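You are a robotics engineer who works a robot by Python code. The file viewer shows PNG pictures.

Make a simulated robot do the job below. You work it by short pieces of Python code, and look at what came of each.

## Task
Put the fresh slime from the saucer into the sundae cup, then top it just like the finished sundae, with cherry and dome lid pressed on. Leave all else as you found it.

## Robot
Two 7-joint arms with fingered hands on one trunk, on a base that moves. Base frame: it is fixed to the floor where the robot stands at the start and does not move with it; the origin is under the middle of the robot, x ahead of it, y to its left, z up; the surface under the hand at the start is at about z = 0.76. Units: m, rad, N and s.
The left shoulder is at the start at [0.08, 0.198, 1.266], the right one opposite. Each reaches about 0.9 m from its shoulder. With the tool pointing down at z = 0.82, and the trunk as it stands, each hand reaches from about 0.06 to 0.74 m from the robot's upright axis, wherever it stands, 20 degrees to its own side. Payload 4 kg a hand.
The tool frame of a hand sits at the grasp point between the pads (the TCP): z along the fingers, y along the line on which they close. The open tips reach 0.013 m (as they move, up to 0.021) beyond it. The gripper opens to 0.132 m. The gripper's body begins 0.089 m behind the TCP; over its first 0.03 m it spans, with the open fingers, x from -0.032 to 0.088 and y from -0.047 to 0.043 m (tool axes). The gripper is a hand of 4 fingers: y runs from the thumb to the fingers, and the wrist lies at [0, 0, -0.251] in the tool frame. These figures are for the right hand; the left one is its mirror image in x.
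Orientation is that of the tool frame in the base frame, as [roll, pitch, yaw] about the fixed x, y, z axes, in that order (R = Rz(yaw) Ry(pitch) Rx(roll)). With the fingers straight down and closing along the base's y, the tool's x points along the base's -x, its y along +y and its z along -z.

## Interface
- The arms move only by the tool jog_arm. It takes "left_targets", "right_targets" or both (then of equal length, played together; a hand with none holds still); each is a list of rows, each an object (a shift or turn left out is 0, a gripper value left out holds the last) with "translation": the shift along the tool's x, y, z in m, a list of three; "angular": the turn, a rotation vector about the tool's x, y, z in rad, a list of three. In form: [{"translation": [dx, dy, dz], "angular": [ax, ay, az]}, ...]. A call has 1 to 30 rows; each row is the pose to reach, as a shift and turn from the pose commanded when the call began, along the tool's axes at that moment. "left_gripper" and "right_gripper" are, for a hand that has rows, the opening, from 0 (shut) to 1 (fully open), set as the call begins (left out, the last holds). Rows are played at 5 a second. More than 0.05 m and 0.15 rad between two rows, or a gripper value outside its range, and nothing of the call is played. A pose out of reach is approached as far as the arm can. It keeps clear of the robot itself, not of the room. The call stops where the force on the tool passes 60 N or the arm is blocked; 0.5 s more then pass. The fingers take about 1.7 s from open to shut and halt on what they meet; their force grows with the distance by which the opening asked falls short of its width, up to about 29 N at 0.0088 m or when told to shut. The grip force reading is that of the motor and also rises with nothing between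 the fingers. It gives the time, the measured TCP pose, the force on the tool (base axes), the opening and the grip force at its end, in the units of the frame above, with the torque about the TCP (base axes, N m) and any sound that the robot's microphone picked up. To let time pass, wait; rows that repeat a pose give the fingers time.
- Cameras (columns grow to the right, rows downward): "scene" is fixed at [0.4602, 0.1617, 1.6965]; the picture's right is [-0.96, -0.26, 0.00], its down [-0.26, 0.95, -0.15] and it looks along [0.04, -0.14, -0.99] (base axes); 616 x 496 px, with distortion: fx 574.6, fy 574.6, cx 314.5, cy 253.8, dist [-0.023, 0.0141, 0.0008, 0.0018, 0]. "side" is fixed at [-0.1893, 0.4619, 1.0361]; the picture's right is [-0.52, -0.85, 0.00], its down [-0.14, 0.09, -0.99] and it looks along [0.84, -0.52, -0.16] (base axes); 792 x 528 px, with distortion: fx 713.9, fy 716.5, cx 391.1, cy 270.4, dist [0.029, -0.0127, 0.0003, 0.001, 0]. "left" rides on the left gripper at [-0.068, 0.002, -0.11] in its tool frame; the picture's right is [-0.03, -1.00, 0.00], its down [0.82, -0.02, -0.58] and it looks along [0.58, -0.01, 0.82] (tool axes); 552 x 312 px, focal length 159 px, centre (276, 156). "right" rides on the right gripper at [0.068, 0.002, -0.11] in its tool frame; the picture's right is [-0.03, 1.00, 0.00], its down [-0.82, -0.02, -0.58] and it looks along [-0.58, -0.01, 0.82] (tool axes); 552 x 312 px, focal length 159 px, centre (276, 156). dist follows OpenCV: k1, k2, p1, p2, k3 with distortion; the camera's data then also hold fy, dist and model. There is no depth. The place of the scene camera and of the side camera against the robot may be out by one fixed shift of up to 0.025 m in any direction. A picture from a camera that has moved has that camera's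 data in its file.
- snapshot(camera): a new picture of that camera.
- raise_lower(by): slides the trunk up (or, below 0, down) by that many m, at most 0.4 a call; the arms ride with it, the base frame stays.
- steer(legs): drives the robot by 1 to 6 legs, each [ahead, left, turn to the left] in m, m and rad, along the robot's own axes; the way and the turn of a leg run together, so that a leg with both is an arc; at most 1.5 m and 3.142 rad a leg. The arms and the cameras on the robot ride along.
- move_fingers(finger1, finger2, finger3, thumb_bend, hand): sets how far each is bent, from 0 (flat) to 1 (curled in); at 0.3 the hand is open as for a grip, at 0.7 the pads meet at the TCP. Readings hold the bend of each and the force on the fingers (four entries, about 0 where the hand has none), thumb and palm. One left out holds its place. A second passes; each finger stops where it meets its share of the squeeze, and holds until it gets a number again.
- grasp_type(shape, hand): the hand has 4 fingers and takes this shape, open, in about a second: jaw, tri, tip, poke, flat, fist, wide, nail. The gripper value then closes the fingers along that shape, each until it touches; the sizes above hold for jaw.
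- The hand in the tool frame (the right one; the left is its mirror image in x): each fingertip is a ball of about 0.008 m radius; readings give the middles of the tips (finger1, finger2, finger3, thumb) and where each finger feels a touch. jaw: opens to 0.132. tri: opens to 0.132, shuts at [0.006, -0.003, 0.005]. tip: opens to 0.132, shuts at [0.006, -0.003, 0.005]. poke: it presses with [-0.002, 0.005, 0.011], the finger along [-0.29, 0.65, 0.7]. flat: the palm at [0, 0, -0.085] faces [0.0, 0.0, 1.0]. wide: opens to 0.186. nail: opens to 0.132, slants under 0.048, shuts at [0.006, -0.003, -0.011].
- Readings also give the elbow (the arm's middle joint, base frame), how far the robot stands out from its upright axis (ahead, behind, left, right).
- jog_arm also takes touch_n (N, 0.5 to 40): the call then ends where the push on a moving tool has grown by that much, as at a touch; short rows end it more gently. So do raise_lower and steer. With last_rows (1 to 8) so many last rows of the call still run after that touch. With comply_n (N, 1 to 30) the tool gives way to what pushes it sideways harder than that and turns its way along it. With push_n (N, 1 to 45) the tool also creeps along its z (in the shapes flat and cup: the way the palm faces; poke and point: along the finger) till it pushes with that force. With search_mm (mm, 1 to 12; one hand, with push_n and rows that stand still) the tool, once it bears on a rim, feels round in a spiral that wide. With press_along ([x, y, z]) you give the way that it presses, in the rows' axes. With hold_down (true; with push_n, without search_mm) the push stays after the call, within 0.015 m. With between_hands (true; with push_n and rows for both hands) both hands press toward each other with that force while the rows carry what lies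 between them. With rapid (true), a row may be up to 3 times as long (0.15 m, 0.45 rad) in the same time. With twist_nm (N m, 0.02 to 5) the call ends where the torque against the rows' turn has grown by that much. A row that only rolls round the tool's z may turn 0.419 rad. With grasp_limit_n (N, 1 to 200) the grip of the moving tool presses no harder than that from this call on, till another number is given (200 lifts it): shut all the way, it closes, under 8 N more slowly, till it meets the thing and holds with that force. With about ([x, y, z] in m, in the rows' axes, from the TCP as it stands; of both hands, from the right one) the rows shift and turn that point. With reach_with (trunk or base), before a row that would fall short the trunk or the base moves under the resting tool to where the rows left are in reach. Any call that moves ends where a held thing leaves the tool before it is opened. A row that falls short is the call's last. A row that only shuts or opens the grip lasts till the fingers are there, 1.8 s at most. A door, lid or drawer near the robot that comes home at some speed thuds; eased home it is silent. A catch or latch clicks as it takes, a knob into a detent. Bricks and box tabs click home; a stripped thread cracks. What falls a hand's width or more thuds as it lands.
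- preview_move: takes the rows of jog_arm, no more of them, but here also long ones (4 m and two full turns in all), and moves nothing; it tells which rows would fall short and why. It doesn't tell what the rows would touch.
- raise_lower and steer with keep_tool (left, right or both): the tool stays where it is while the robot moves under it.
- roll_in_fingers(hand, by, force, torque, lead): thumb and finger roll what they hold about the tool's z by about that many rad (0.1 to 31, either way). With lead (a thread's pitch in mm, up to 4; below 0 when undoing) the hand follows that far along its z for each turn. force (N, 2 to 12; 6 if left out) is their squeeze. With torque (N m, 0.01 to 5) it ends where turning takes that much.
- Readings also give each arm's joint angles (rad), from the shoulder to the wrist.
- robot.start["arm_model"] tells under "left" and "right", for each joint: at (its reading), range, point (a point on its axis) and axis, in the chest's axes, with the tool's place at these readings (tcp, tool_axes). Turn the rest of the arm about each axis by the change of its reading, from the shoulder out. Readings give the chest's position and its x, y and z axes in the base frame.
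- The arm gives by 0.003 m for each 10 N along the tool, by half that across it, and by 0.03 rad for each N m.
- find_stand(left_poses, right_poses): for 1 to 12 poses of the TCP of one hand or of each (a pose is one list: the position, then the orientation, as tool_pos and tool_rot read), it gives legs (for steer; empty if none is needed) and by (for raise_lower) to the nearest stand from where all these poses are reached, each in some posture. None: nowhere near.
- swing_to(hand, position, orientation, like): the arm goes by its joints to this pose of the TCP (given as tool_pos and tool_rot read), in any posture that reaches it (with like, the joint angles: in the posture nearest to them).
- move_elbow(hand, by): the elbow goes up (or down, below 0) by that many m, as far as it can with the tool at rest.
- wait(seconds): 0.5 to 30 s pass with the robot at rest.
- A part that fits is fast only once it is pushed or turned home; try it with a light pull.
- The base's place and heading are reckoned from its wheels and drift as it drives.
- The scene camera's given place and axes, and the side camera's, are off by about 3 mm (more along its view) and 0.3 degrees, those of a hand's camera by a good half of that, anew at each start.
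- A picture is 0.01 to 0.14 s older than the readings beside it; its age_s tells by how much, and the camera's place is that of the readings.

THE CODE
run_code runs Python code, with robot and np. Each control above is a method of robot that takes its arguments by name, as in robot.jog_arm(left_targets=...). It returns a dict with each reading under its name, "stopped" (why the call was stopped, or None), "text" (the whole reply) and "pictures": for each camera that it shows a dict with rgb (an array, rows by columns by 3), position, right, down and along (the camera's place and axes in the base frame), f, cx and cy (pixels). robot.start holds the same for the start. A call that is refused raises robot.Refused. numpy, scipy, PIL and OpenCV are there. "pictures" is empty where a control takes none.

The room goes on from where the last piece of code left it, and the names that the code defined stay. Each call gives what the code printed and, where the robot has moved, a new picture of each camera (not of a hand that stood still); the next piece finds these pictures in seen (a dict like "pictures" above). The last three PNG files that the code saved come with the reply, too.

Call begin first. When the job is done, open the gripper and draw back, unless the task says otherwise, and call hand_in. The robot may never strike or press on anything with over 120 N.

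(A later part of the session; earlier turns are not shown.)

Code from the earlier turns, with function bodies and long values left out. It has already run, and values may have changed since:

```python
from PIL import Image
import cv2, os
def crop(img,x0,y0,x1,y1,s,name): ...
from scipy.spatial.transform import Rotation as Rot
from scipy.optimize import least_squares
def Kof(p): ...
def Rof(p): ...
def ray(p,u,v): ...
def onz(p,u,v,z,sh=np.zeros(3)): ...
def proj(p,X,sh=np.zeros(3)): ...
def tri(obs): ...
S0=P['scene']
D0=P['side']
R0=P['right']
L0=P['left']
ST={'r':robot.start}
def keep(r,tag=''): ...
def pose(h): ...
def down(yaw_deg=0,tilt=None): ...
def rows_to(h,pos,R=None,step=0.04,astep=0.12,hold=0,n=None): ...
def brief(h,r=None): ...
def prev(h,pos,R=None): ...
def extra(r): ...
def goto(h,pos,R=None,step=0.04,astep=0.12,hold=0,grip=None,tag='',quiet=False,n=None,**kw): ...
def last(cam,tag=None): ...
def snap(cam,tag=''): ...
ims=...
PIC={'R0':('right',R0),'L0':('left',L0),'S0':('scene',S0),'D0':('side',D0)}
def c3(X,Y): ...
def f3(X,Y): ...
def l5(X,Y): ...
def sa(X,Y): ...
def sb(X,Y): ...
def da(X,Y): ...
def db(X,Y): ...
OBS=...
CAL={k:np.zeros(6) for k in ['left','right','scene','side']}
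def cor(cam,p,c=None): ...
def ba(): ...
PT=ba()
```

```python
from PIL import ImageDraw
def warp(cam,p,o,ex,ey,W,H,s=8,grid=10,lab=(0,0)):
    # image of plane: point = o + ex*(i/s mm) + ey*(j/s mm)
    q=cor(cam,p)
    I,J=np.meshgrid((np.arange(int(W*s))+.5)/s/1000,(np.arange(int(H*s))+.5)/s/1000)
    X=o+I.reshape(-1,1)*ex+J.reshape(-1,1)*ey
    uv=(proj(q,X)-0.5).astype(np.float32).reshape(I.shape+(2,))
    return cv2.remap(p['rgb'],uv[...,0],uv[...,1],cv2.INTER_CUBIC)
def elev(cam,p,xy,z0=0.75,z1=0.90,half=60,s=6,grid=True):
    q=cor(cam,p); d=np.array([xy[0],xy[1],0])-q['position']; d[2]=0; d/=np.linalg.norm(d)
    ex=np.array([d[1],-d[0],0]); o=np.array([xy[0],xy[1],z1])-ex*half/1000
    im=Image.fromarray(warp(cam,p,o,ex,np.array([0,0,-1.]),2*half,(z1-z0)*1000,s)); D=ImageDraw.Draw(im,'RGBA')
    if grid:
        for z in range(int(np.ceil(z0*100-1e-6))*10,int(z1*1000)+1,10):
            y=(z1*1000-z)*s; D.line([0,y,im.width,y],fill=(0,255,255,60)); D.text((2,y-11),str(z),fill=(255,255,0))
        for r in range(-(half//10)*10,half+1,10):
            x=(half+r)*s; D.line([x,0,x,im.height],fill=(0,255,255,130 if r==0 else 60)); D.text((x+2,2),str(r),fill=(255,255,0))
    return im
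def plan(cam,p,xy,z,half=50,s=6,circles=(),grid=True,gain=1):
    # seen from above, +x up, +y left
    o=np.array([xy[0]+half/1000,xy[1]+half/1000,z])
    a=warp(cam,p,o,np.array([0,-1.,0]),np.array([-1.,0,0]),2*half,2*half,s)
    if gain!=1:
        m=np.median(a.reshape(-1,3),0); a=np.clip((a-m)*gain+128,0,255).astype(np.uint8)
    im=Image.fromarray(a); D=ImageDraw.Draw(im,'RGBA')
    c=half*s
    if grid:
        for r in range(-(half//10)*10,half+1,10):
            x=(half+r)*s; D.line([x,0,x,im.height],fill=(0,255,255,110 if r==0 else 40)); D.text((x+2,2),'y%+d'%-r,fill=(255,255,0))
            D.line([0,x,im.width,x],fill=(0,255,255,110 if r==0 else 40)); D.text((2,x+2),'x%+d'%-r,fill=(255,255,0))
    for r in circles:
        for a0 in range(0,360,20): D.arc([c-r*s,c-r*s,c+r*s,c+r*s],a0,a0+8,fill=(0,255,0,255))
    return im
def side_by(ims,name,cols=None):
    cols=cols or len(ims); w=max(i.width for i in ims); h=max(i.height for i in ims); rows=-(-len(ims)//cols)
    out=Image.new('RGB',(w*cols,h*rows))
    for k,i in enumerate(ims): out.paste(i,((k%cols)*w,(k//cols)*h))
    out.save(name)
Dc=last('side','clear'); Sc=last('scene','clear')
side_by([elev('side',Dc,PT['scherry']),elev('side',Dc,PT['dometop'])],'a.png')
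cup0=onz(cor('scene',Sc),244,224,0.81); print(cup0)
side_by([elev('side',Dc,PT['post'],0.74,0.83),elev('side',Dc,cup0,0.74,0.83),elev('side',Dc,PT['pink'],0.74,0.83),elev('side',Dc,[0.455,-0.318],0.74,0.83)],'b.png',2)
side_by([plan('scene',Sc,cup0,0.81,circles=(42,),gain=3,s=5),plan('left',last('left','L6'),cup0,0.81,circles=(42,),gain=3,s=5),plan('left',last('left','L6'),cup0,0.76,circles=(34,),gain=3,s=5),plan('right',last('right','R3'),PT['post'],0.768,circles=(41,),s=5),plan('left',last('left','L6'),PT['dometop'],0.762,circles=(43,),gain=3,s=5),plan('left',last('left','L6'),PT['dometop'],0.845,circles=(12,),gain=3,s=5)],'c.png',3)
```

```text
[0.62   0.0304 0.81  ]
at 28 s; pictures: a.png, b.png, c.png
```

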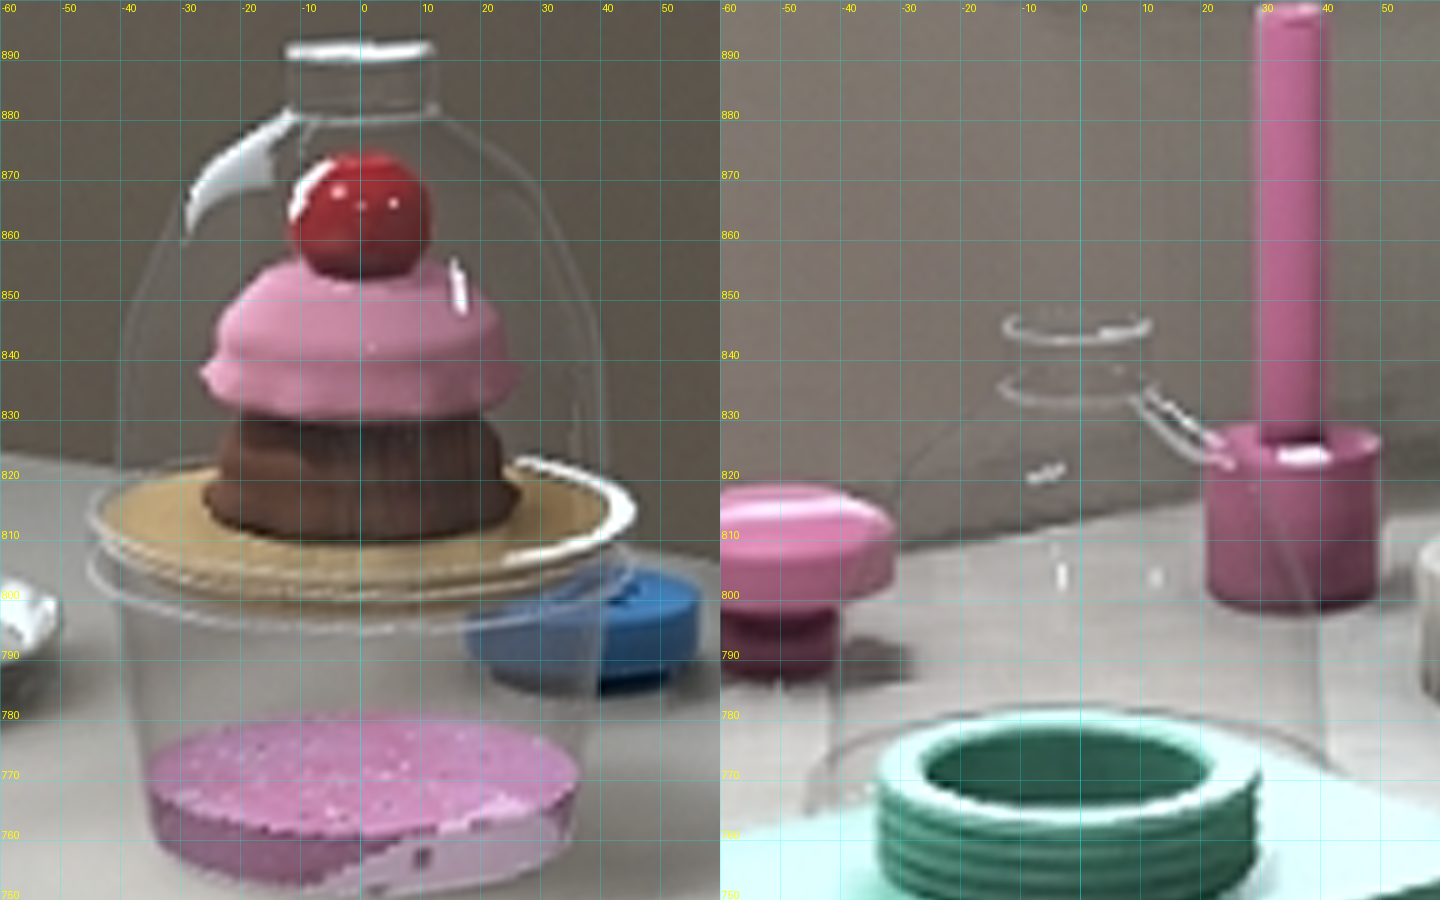

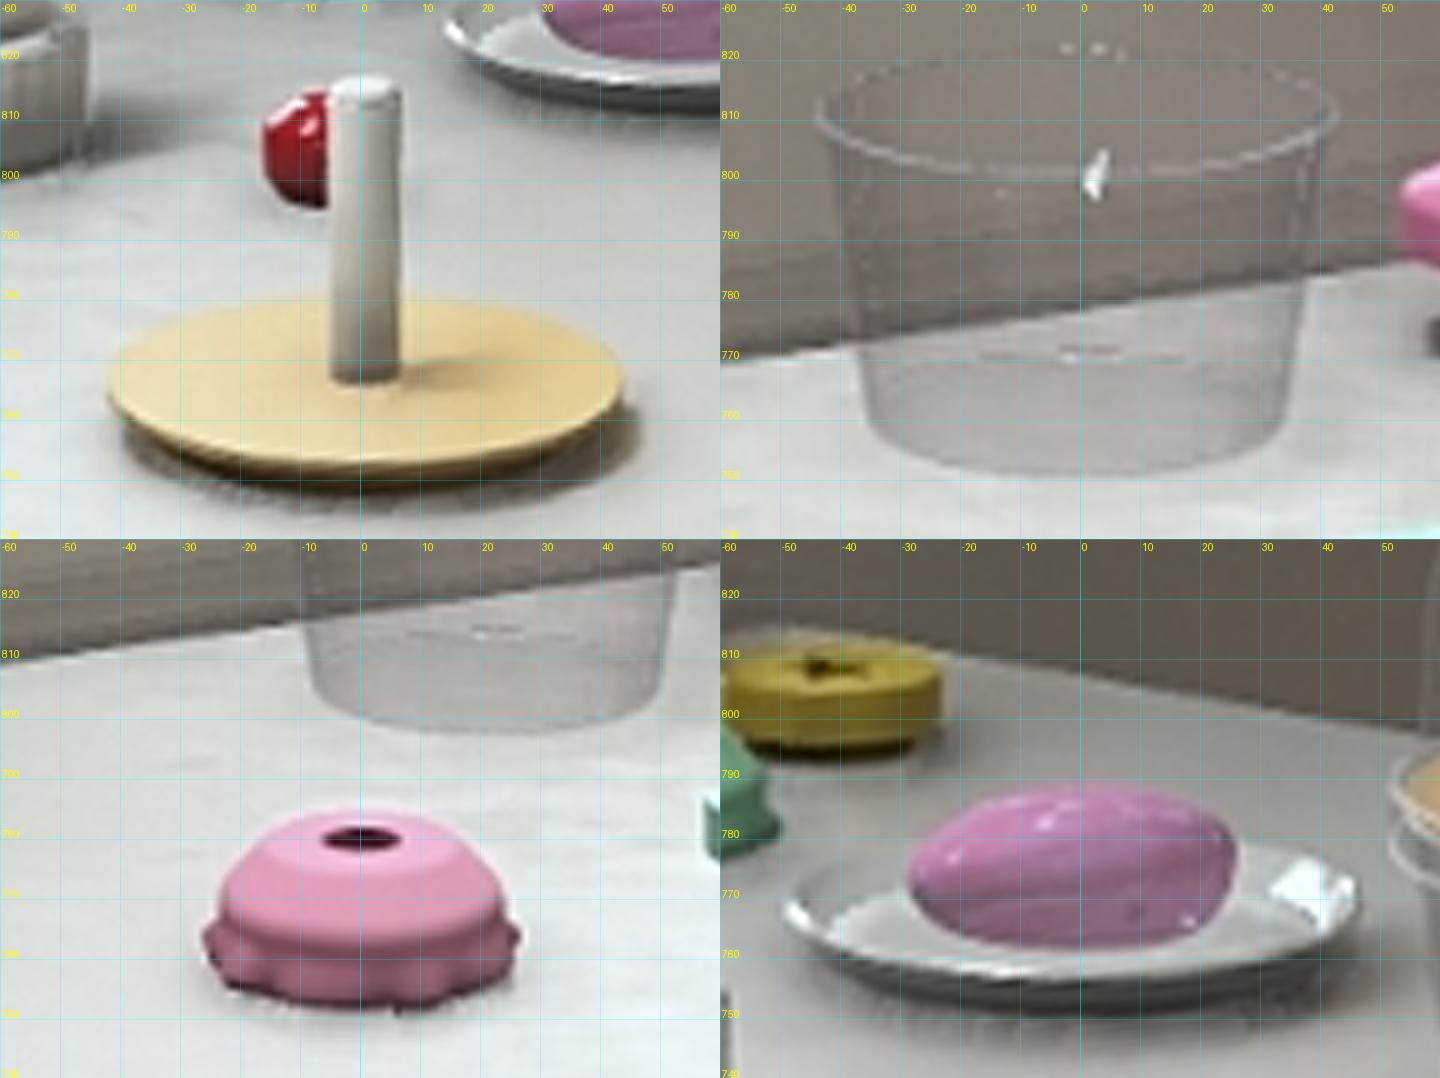

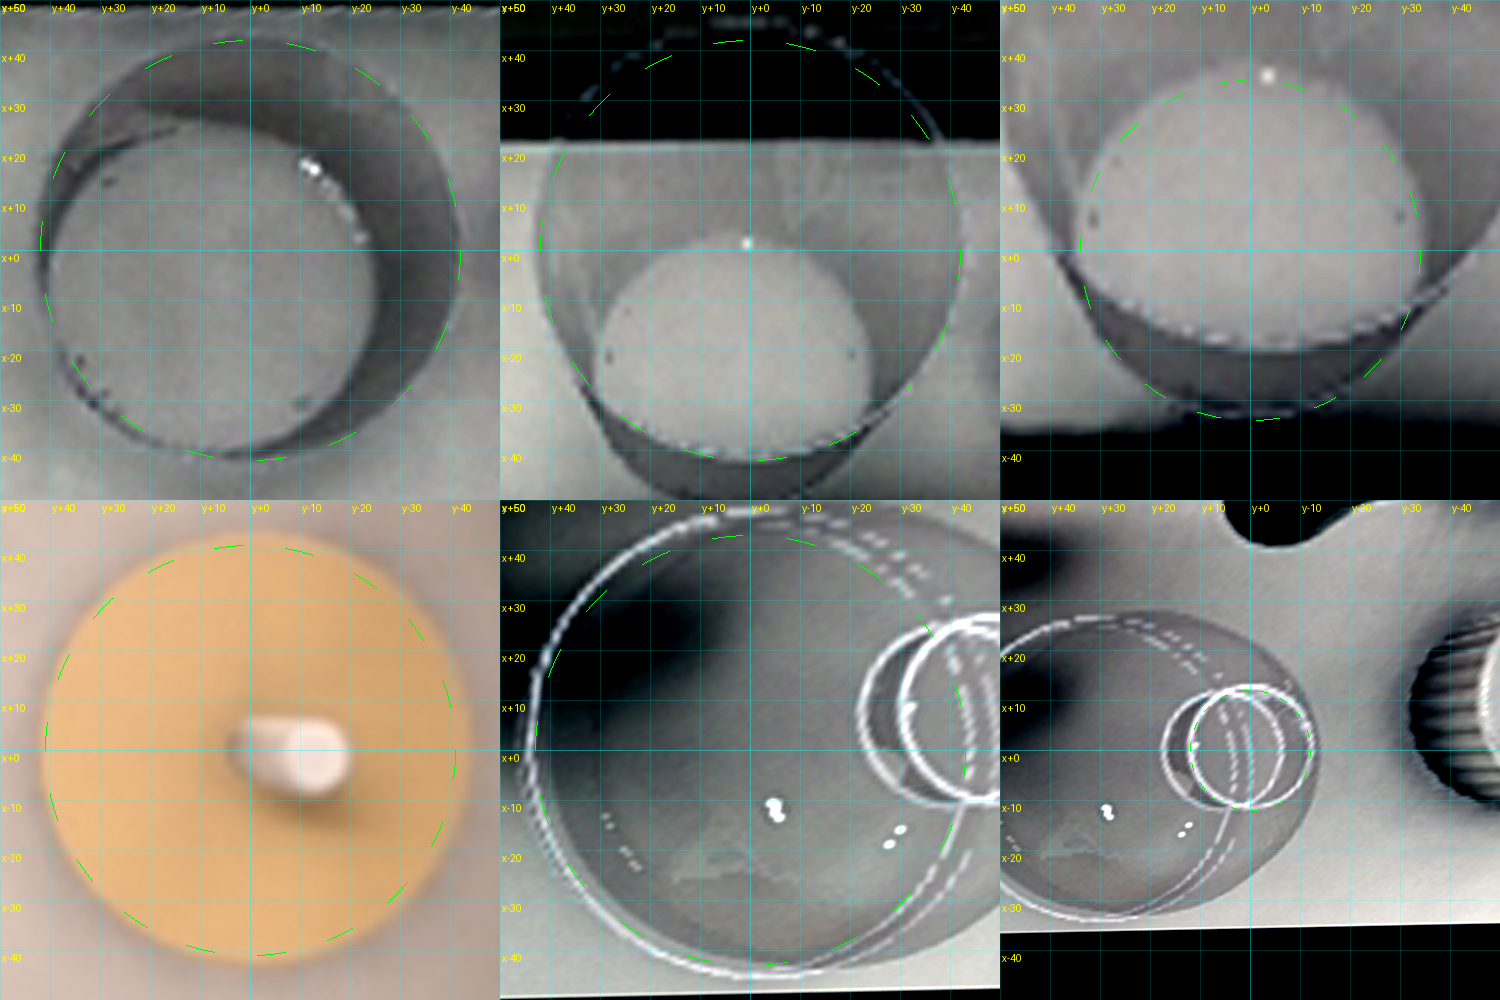

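```python
goto('right',[0.47,-0.318,0.89],down(0),hold=2); a=snap('right','R5')
sl=[0.455,-0.318]
side_by([plan('right',a,sl,0.775,half=60,s=5),plan('right',last('right','R2'),sl,0.775,half=60,s=5),plan('scene',Sc,sl,0.775,half=60,s=5),plan('right',R0,sl,0.775,half=60,s=5)],'a.png',2)
```

```text
right t=29.3 pos [ 0.4702 -0.3189  0.891 ] rot [-3.141, 0.0, 3.141] F [-0.3, -0.3, -0.3] T [0.0, 0.06, 0.01] w 0.1316 g 0.0 stop None
  > right joints allow a turn about the tool's z of: [2.793, -3.665]
at 29 s; pictures: scene, right, side, a.png
```

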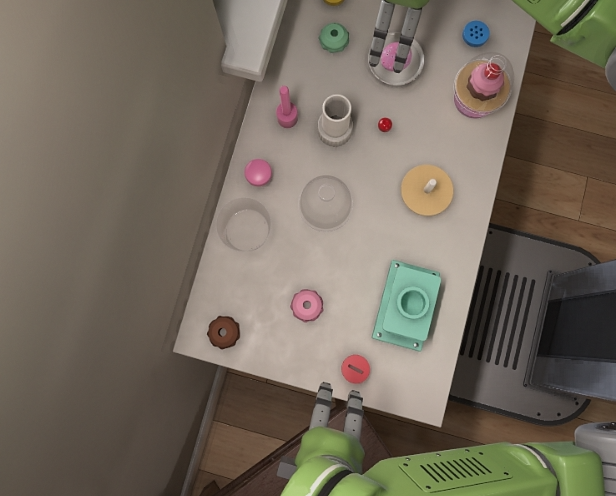

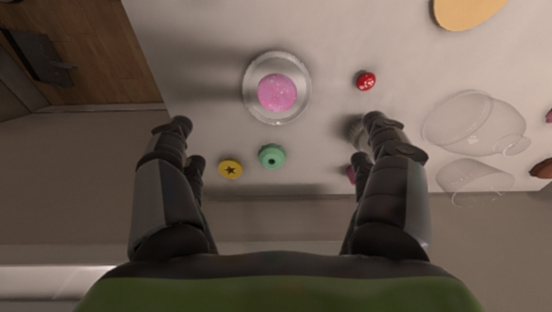

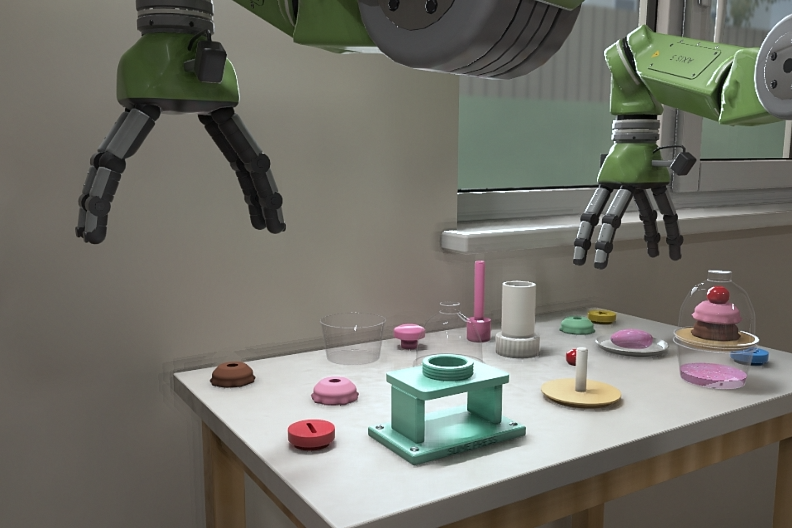

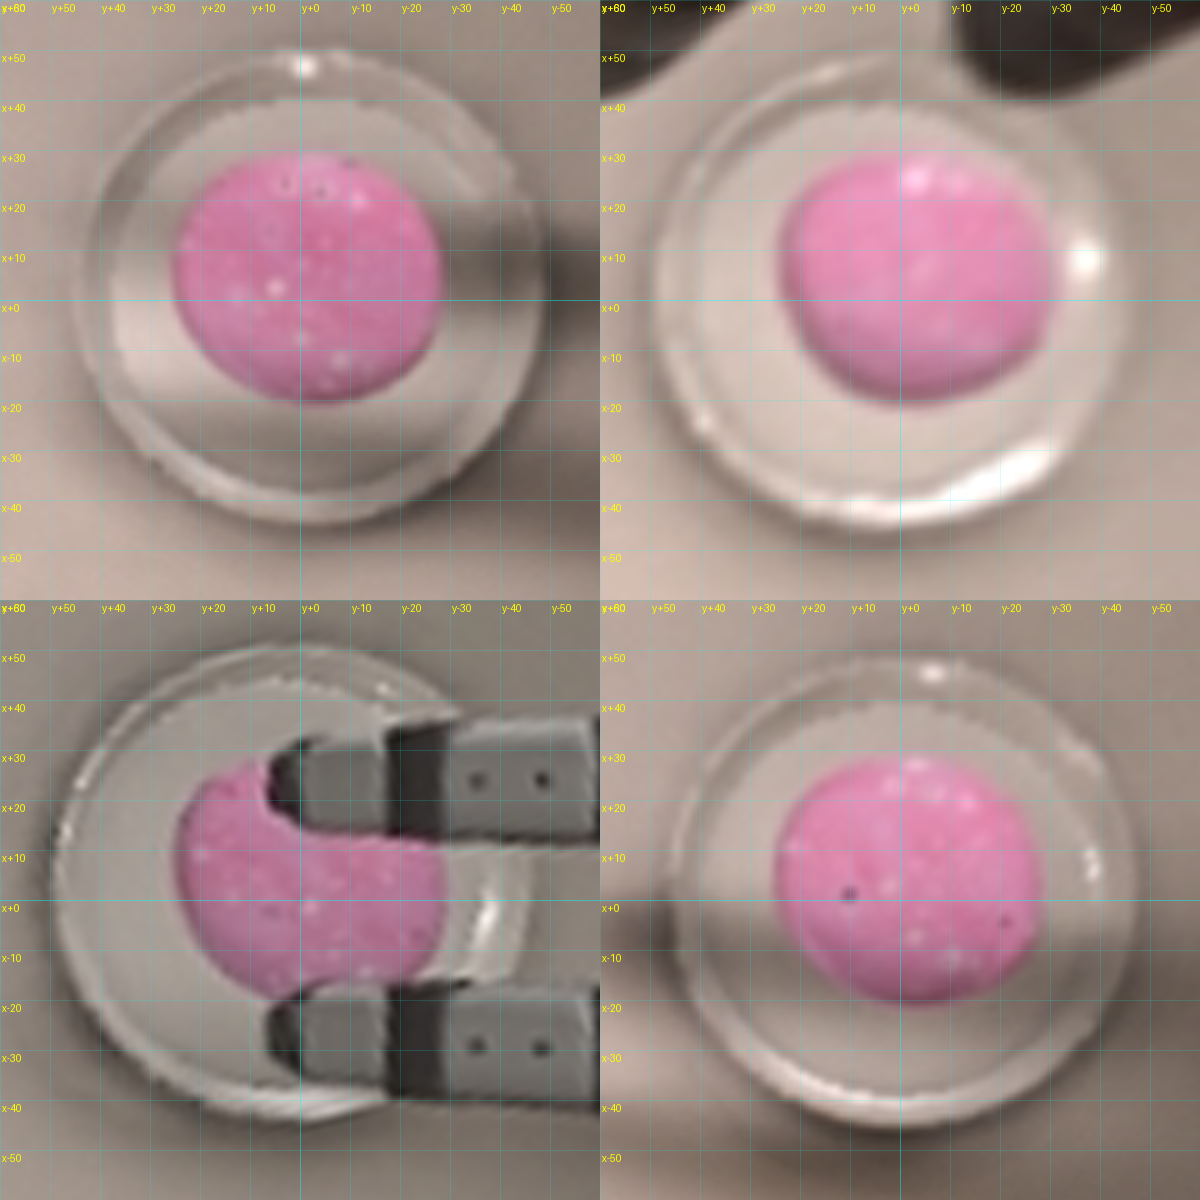

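```python
def setgrip(h,g,n=1,**kw):
    r=keep(robot.jog_arm(**{h+'_targets':[{'translation':[0,0,0]}]*n,h+'_gripper':g},**kw))
    return r
def tips(h):
    r=ST['r']; print(' ',r[h+'_shape'],'w',r[h+'_gripper_width'],'g',r[h+'_grip_force'],'bend',r[h+'_bend'],'tips',r[h+'_fingertips'],'ff',r[h+'_finger forces'])
for g in [0.6,0.45,0.3,0.15]:
    setgrip('right',g); tips('right')
a=snap('side'); im1=Image.fromarray(a['rgb'][100:300,530:730]).resize((600,600),Image.BICUBIC)
keep(robot.grasp_type(shape='tip',hand='right')); tips('right')
for g in [0.6,0.45,0.3,0.15,0.08]:
    setgrip('right',g); tips('right')
a=snap('side'); im2=Image.fromarray(a['rgb'][100:300,530:730]).resize((600,600),Image.BICUBIC)
h2=snap('right')
keep(robot.grasp_type(shape='tri',hand='right')); tips('right')
for g in [0.6,0.45,0.3,0.15,0.08]:
    setgrip('right',g); tips('right')
a=snap('side'); im3=Image.fromarray(a['rgb'][100:300,530:730]).resize((600,600),Image.BICUBIC)
h3=snap('right')
side_by([im1,im2,im3],'a.png')
side_by([Image.fromarray(h2['rgb']),Image.fromarray(h3['rgb'])],'b.png')
keep(robot.grasp_type(shape='jaw',hand='right')); setgrip('right',0.45); tips('right')
```

```text
jaw w 0.0774 g 0.1 bend [0.46, 0.46, 0.46, 0.47] tips [[0.0176, 0.0471, 0.0059], [-0.0179, 0.0469, 0.0063], [-0.0173, -0.0475, 0.0064], [0.0182, -0.0474, 0.0057]] ff [0.0, 0.0, 0.1, 0.1, 0.0, 0.0]
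  jaw w 0.0579 g 0.1 bend [0.52, 0.52, 0.52, 0.53] tips [[0.0182, 0.0368, 0.0051], [-0.0185, 0.0375, 0.0052], [-0.0181, -0.0373, 0.0053], [0.0182, -0.037, 0.0064]] ff [0.0, 0.1, 0.0, 0.0, 0.1, 0.0]
  jaw w 0.0382 g 0.1 bend [0.58, 0.58, 0.58, 0.59] tips [[0.0181, 0.026, 0.005], [-0.0182, 0.0274, 0.0052], [-0.018, -0.0271, 0.0054], [0.0177, -0.0271, 0.006]] ff [0.1, 0.0, 0.1, 0.0, 0.0, 0.0]
  jaw w 0.0201 g 0.1 bend [0.65, 0.65, 0.65, 0.64] tips [[0.0181, 0.017, 0.0045], [-0.0186, 0.0162, 0.0053], [-0.018, -0.0171, 0.0046], [0.0185, -0.017, 0.0048]] ff [0.0, 0.1, 0.0, 0.1, 0.1, 0.0]
  tip w 0.1248 g 0.1 bend [0.31, 0.31, 0.31, 0.32] tips [[0.0178, 0.0724, 0.0056], [-0.0178, 0.0732, 0.0063], [-0.0184, -0.0736, 0.0054], [0.0181, -0.0727, 0.0063]] ff [0.0, 0.0, 0.0, 0.1, 0.0, 0.1]
  tip w 0.0786 g 0.0 bend [0.47, 0.47, 0.47, 0.45] tips [[0.0183, 0.0443, 0.0046], [-0.0179, 0.0453, 0.0048], [-0.0185, -0.0462, 0.0049], [0.0174, -0.0492, 0.0046]] ff [0.1, 0.0, 0.0, 0.0, 0.0, 0.1]
  tip w 0.0575 g 0.0 bend [0.53, 0.53, 0.53, 0.52] tips [[0.0186, 0.0363, 0.0048], [-0.0177, 0.0363, 0.0047], [-0.018, -0.0372, 0.005], [0.0177, -0.037, 0.0053]] ff [0.1, 0.0, 0.0, 0.0, 0.0, 0.0]
  tip w 0.0395 g 0.2 bend [0.59, 0.59, 0.59, 0.58] tips [[0.0183, 0.0269, 0.0045], [-0.0177, 0.0266, 0.0049], [-0.0181, -0.0268, 0.0048], [0.0174, -0.0275, 0.0048]] ff [0.1, 0.0, 0.0, 0.0, 0.0, 0.0]
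  tip w 0.0197 g 0.0 bend [0.66, 0.66, 0.66, 0.64] tips [[0.0182, 0.0151, 0.0046], [-0.018, 0.0154, 0.0039], [-0.0186, -0.0147, 0.0038], [0.0179, -0.016, 0.0039]] ff [0.1, 0.0, 0.0, 0.0, 0.0, 0.0]
  tip w 0.0104 g 0.1 bend [0.67, 0.67, 0.67, 0.67] tips [[0.0186, 0.0126, 0.0045], [-0.0176, 0.0124, 0.0048], [-0.0173, -0.0117, 0.0051], [0.0182, -0.013, 0.0047]] ff [0.0, 0.0, 0.1, 0.0, 0.1, 0.1]
  tri w 0.1255 g 0.0 bend [0.3, 0.31, 0.31, 0.32] tips [[0.0178, 0.0735, 0.0062], [-0.0176, 0.0727, 0.0062], [-0.018, -0.0734, 0.0064], [0.0182, -0.0737, 0.0064]] ff [0.0, 0.0, 0.0, 0.0, 0.0, 0.1]
  tri w 0.0789 g 0.1 bend [0.47, 0.46, 0.46, 0.46] tips [[0.0183, 0.0476, 0.006], [-0.0189, 0.0464, 0.0059], [-0.018, -0.0468, 0.0052], [0.0173, -0.0482, 0.0056]] ff [0.0, 0.0, 0.0, 0.0, 0.1, 0.1]
  tri w 0.0582 g 0.0 bend [0.53, 0.53, 0.53, 0.52] tips [[0.0182, 0.0366, 0.0052], [-0.0172, 0.0358, 0.0052], [-0.0177, -0.0357, 0.0063], [0.0187, -0.0372, 0.0045]] ff [0.0, 0.0, 0.0, 0.0, 0.1, 0.0]
  tri w 0.0387 g 0.0 bend [0.58, 0.58, 0.58, 0.58] tips [[0.0184, 0.0284, 0.0056], [-0.0182, 0.0269, 0.0049], [-0.0181, -0.0263, 0.0048], [0.0172, -0.027, 0.0052]] ff [0.0, 0.1, 0.0, 0.0, 0.0, 0.0]
  tri w 0.0188 g 0.1 bend [0.65, 0.65, 0.65, 0.64] tips [[0.018, 0.0156, 0.0053], [-0.0185, 0.0158, 0.0047], [-0.0178, -0.0169, 0.0044], [0.0183, -0.017, 0.0042]] ff [0.0, 0.0, 0.0, 0.0, 0.1, 0.1]
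  tri w 0.0078 g 0.0 bend [0.7, 0.69, 0.69, 0.67] tips [[0.0175, 0.0092, 0.0041], [-0.0183, 0.0105, 0.0056], [-0.018, -0.0101, 0.0052], [0.0187, -0.0108, 0.0045]] ff [0.0, 0.0, 0.0, 0.0, 0.0, 0.0]
  jaw w 0.059 g 0.0 bend [0.53, 0.53, 0.53, 0.51] tips [[0.0184, 0.0356, 0.0049], [-0.0178, 0.0372, 0.0043], [-0.0184, -0.0353, 0.0054], [0.0176, -0.0389, 0.0044]] ff [0.0, 0.0, 0.0, 0.1, 0.0, 0.0]
at 53 s; pictures: scene, right, side, a.png, b.png
```

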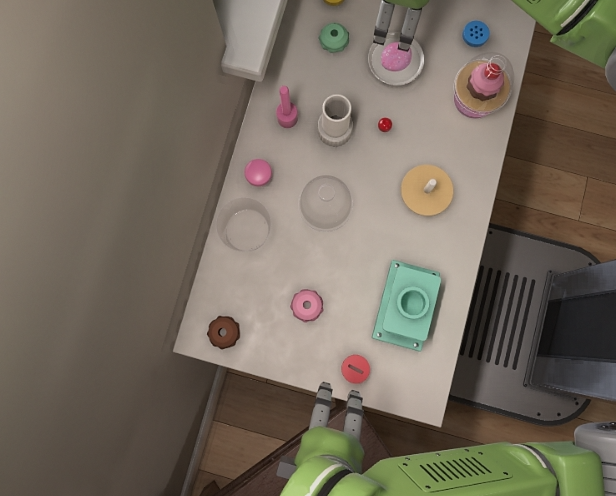

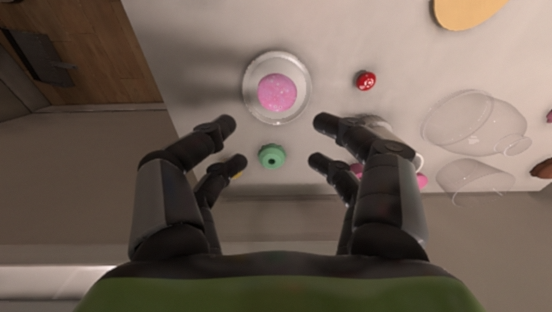

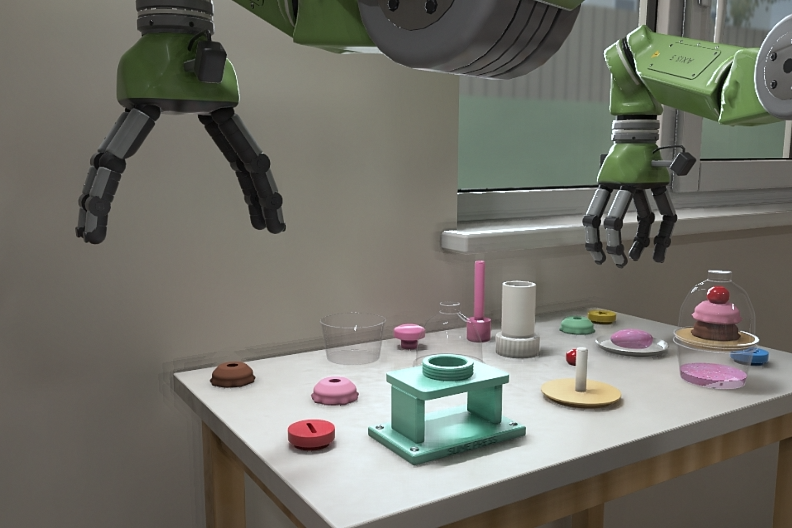

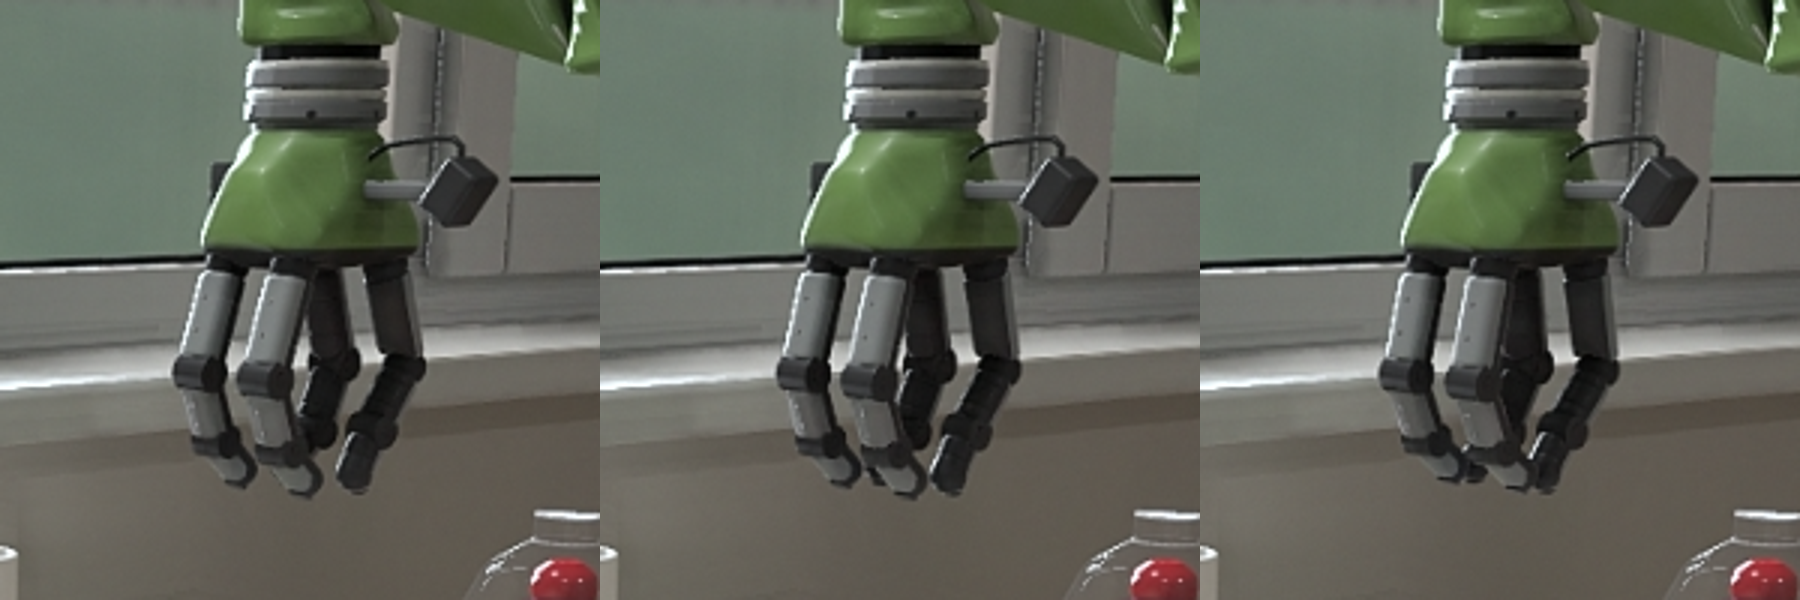

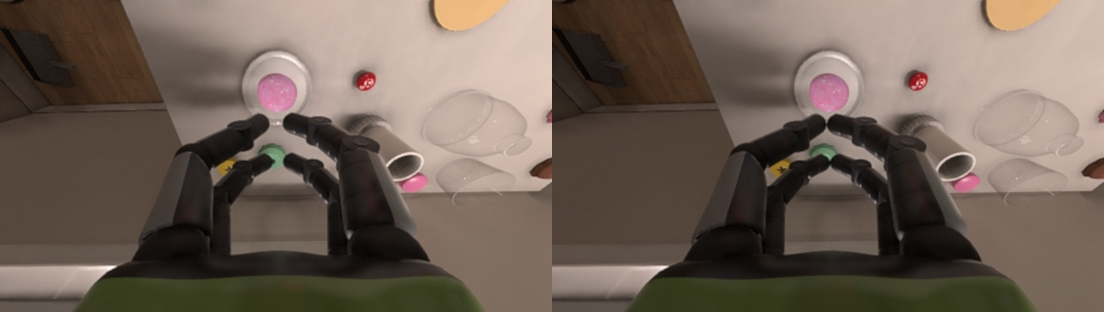

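```python
def settle(h,pos,R,tol=0.0005,n=3,**kw):
    for i in range(n):
        p,Rm=pose(h)
        if np.linalg.norm(p-pos)<tol and (Rm.inv()*R).magnitude()<0.004: break
        goto(h,pos,R,hold=1,quiet=True,**kw)
    brief(h)
setgrip('right',0.42); tips('right')
goto('right',[0.460,-0.319,0.81],down(0),hold=1)
settle('right',np.array([0.460,-0.319,0.805]),down(0))
goto('right',[0.460,-0.319,0.781],down(0),step=0.005,touch_n=3)
tips('right')
a=snap('right');b=snap('side')
crop(a['rgb'],176,60,376,220,5,'a.png'); crop(b['rgb'],560,270,720,390,7,'b.png')
```

```text
jaw w 0.0517 g 0.0 bend [0.55, 0.55, 0.55, 0.54] tips [[0.0181, 0.0339, 0.0055], [-0.0179, 0.0339, 0.0043], [-0.0178, -0.033, 0.0057], [0.0185, -0.0335, 0.0048]] ff [0.1, 0.1, 0.0, 0.0, 0.1, 0.0]
right t=54.6 pos [ 0.4608 -0.319   0.8087] rot [-3.141, 0.0, 3.141] F [0.1, 0.3, -0.4] T [0.0, -0.02, 0.01] w 0.0545 g 0.2 stop None
  > right joints allow a turn about the tool's z of: [2.443, -3.665]
right t=56.1 pos [ 0.4591 -0.3194  0.8056] rot [-3.141, 0.002, 3.141] F [0.6, 0.4, 0.9] T [0.02, 0.0, 0.04] w 0.0545 g 0.1 stop None
right t=57.8 pos [ 0.4611 -0.3178  0.7857] rot [-3.141, 0.0, 3.141] F [-0.2, -1.0, 0.3] T [0.04, 0.0, -0.03] w 0.0551 g 0.1 stop stopped in row 5 (right hand): the force on the tool changed by as much as was asked; the commanded pose now lies on the row's line, as far along as the tool got
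  > right joints allow a turn about the tool's z of: [2.443, -3.665]
  jaw w 0.0551 g 0.1 bend [0.53, 0.53, 0.53, 0.53] tips [[0.0178, 0.0348, 0.0049], [-0.0177, 0.0358, 0.0055], [-0.0178, -0.0353, 0.0051], [0.0184, -0.0356, 0.0048]] ff [0.0, 0.3, 0.0, 0.1, 0.1, 0.0]
at 58 s; pictures: scene, right, side, a.png, b.png
```

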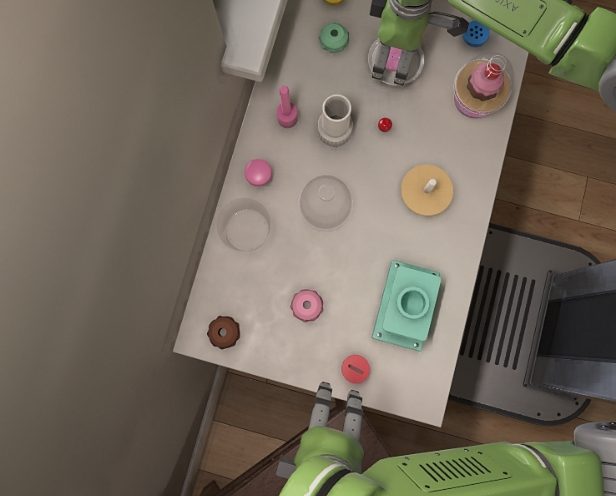

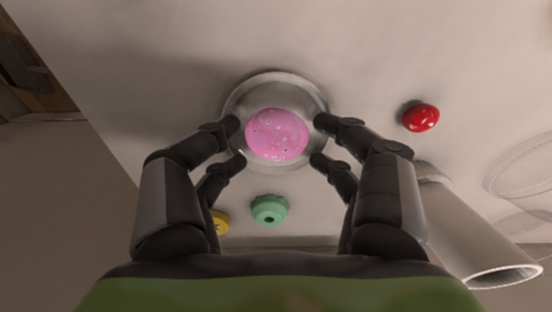

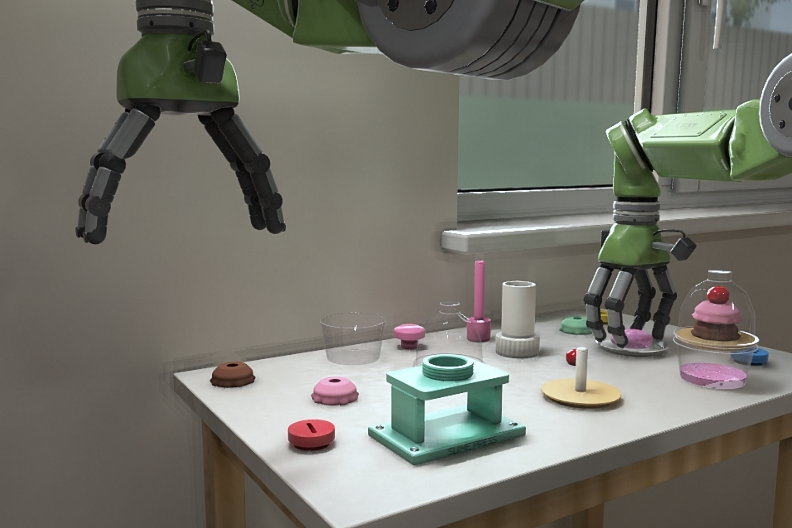

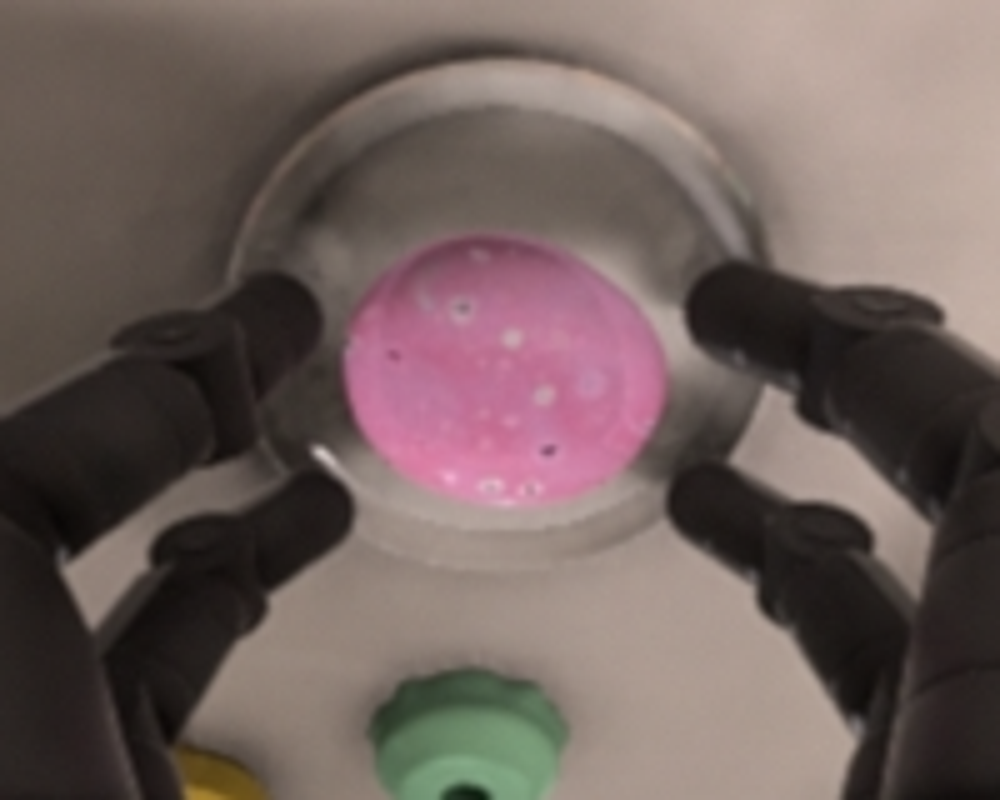

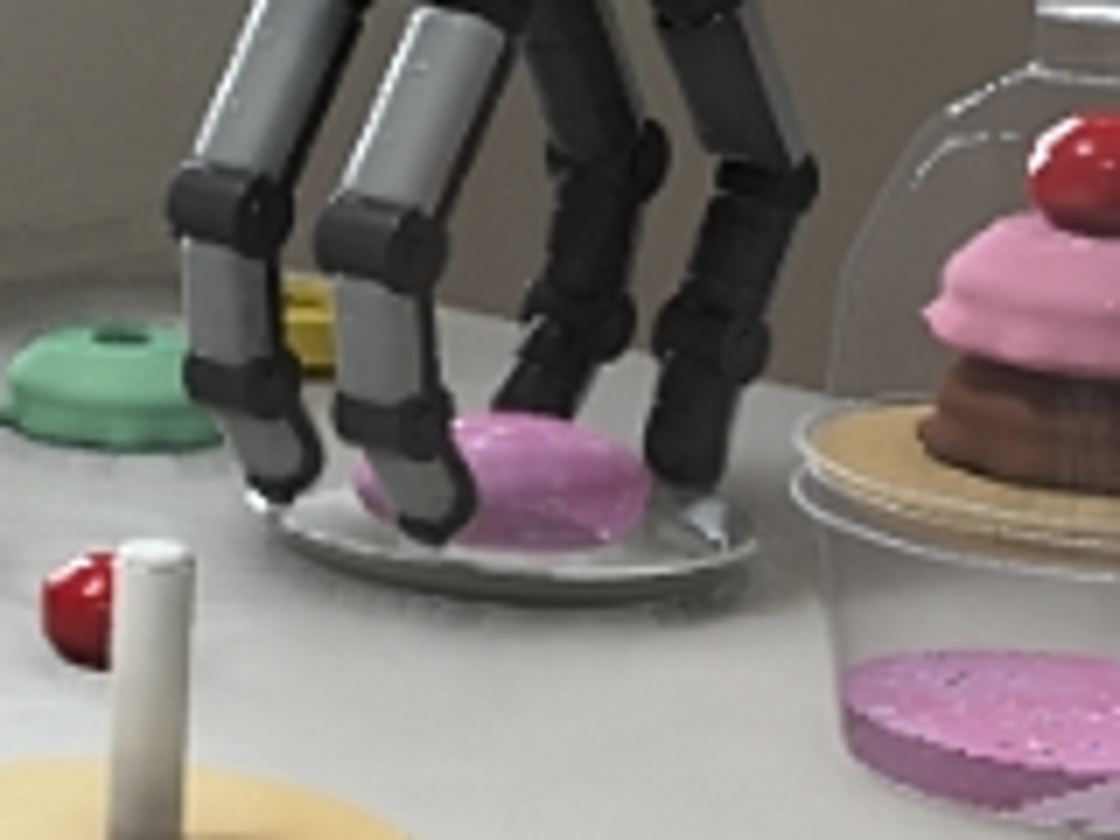

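```python
def rel(h,d,n=1,hold=0,grip=None,quiet=False,ang=(0,0,0),**kw):
    p0,R=pose(h); t=R.inv().apply(np.array(d,float)); a=R.inv().apply(np.array(ang,float))
    rows=[{'translation':(t*(i+1)/n).tolist(),'angular':(a*(i+1)/n).tolist()} for i in range(n)]
    rows+=[rows[-1]]*hold
    a={h+'_targets':rows}
    if grip is not None: a[h+'_gripper']=grip
    r=keep(robot.jog_arm(**a,**kw))
    if not quiet:
        brief(h)
        for l in r['text'].split('\n'):
            if l.split(':')[0] not in r and 'joints allow' not in l: print('  >',l)
    return r
rel('right',[-0.001,-0.001,0.001],grip=0.35,hold=2); tips('right')
rel('right',[0,0,-0.006],n=4,touch_n=3); tips('right')
a=snap('right');b=snap('side')
crop(a['rgb'],176,60,376,220,5,'a.png'); crop(b['rgb'],560,270,720,390,7,'b.png')
```

```text
right t=58.9 pos [ 0.4602 -0.319   0.7861] rot [-3.141, 0.0, 3.141] F [0.0, -0.5, 0.6] T [-0.01, 0.01, 0.0] w 0.0473 g 0.1 stop None
  jaw w 0.0473 g 0.1 bend [0.55, 0.56, 0.56, 0.55] tips [[0.0178, 0.0319, 0.0045], [-0.0182, 0.0304, 0.0051], [-0.0186, -0.0313, 0.0054], [0.0181, -0.0316, 0.0053]] ff [0.1, 0.0, 0.0, 0.1, 0.0, 0.1]
right t=60.0 pos [ 0.4602 -0.3203  0.7817] rot [-3.141, 0.002, 3.141] F [-0.5, 0.4, 0.5] T [0.0, 0.01, 0.03] w 0.0468 g 0.0 stop None
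  jaw w 0.0468 g 0.0 bend [0.56, 0.56, 0.56, 0.55] tips [[0.018, 0.03, 0.005], [-0.0187, 0.0311, 0.0044], [-0.0186, -0.0313, 0.0054], [0.0181, -0.0316, 0.0053]] ff [0.0, 0.1, 0.8, 0.0, 0.0, 0.0]
at 60 s; pictures: scene, right, side, a.png, b.png
```

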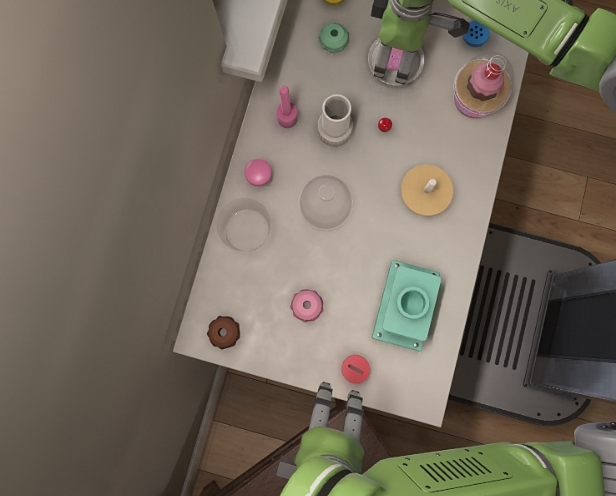

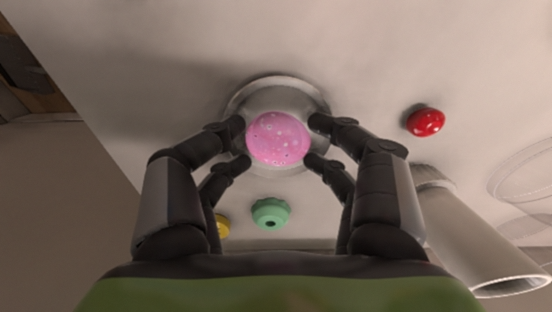

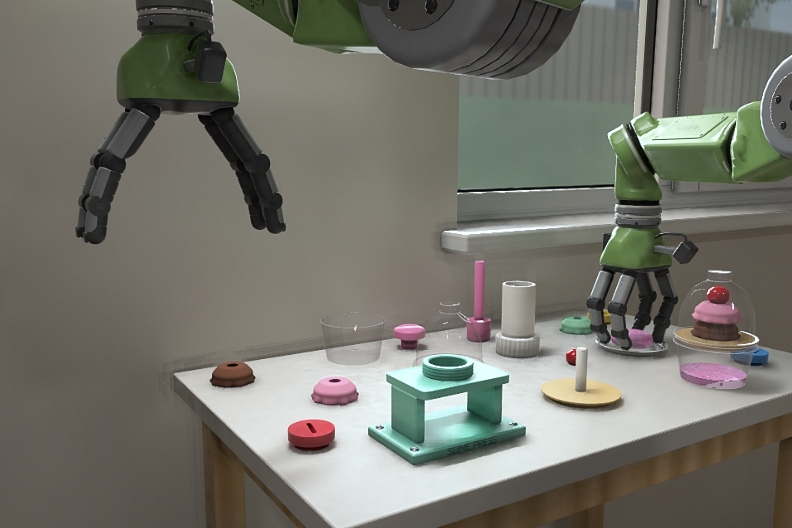

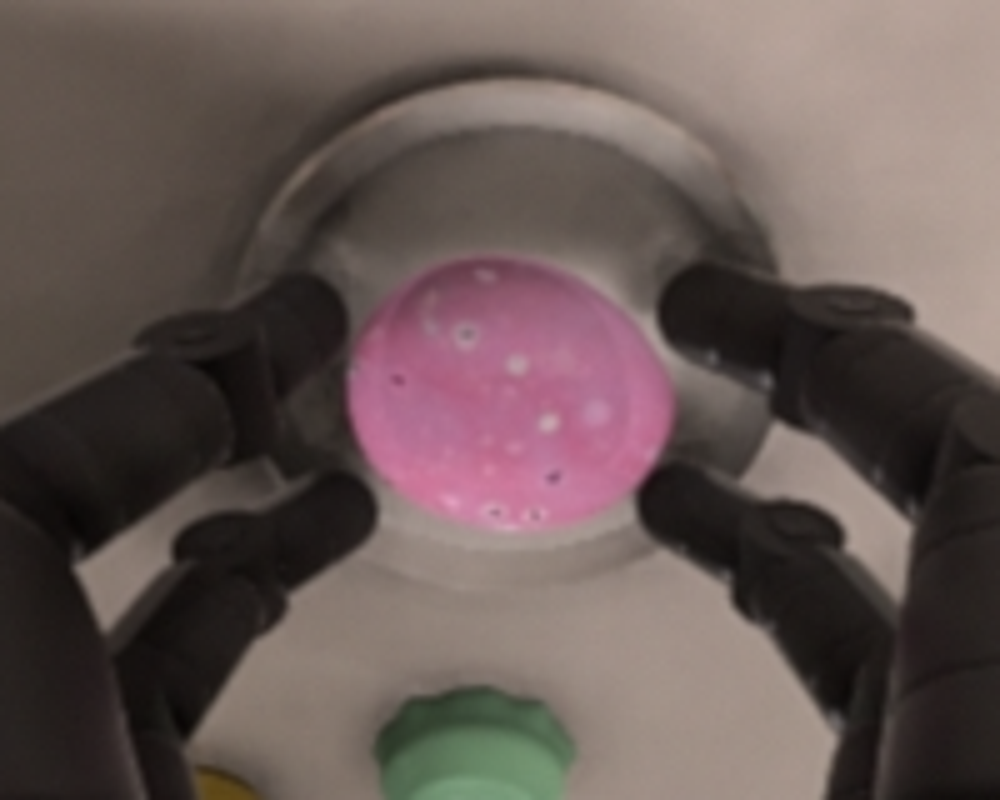

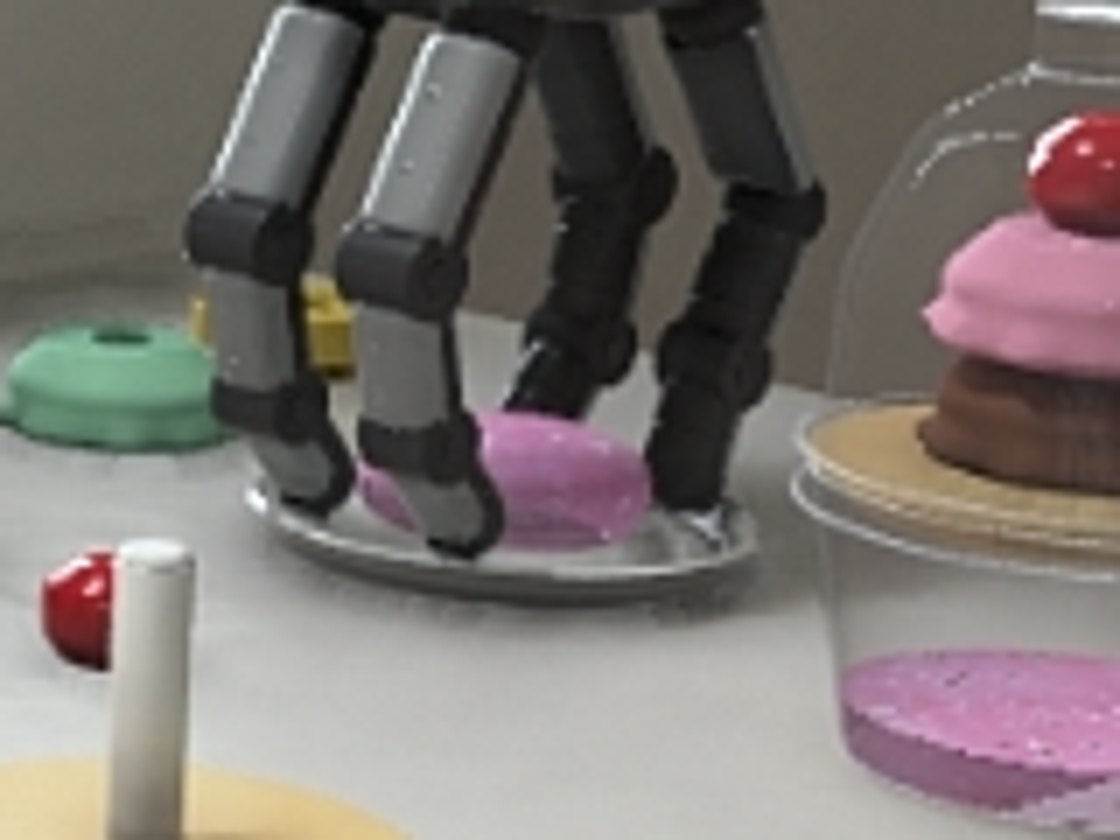

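```python
rel('right',[0,0.001,-0.001],grip=0.31,hold=1,grasp_limit_n=5); tips('right')
rel('right',[0,0,-0.001],grip=0.2,hold=6,grasp_limit_n=5); tips('right')
a=snap('right');b=snap('side')
crop(a['rgb'],176,60,376,220,5,'a.png'); crop(b['rgb'],560,270,720,390,7,'b.png')
```

```text
right t=60.8 pos [ 0.4606 -0.3189  0.7796] rot [-3.141, 0.0, 3.141] F [-0.1, -0.1, -0.1] T [-0.03, 0.01, 0.0] w 0.0342 g 2.1 stop None
  jaw w 0.0342 g 2.1 bend [0.63, 0.63, 0.62, 0.59] tips [[0.0174, 0.021, 0.0041], [-0.0178, 0.0216, 0.0036], [-0.0182, -0.0214, 0.0037], [0.0178, -0.0245, 0.0041]] ff [0.0, 0.0, 0.0, 0.0, 0.0, 0.0]
right t=62.3 pos [ 0.4589 -0.3187  0.7795] rot [-3.141, 0.0, 3.141] F [0.2, -0.2, 0.8] T [-0.02, 0.02, 0.0] w 0.0218 g 0.8 stop None
  jaw w 0.0218 g 0.8 bend [0.65, 0.65, 0.65, 0.63] tips [[0.0179, 0.0168, 0.0047], [-0.0185, 0.0156, 0.0031], [-0.0187, -0.017, 0.0045], [0.0186, -0.0195, 0.0048]] ff [0.0, 0.1, 0.0, 0.0, 0.0, 0.0]
at 62 s; pictures: scene, right, side, a.png, b.png
```

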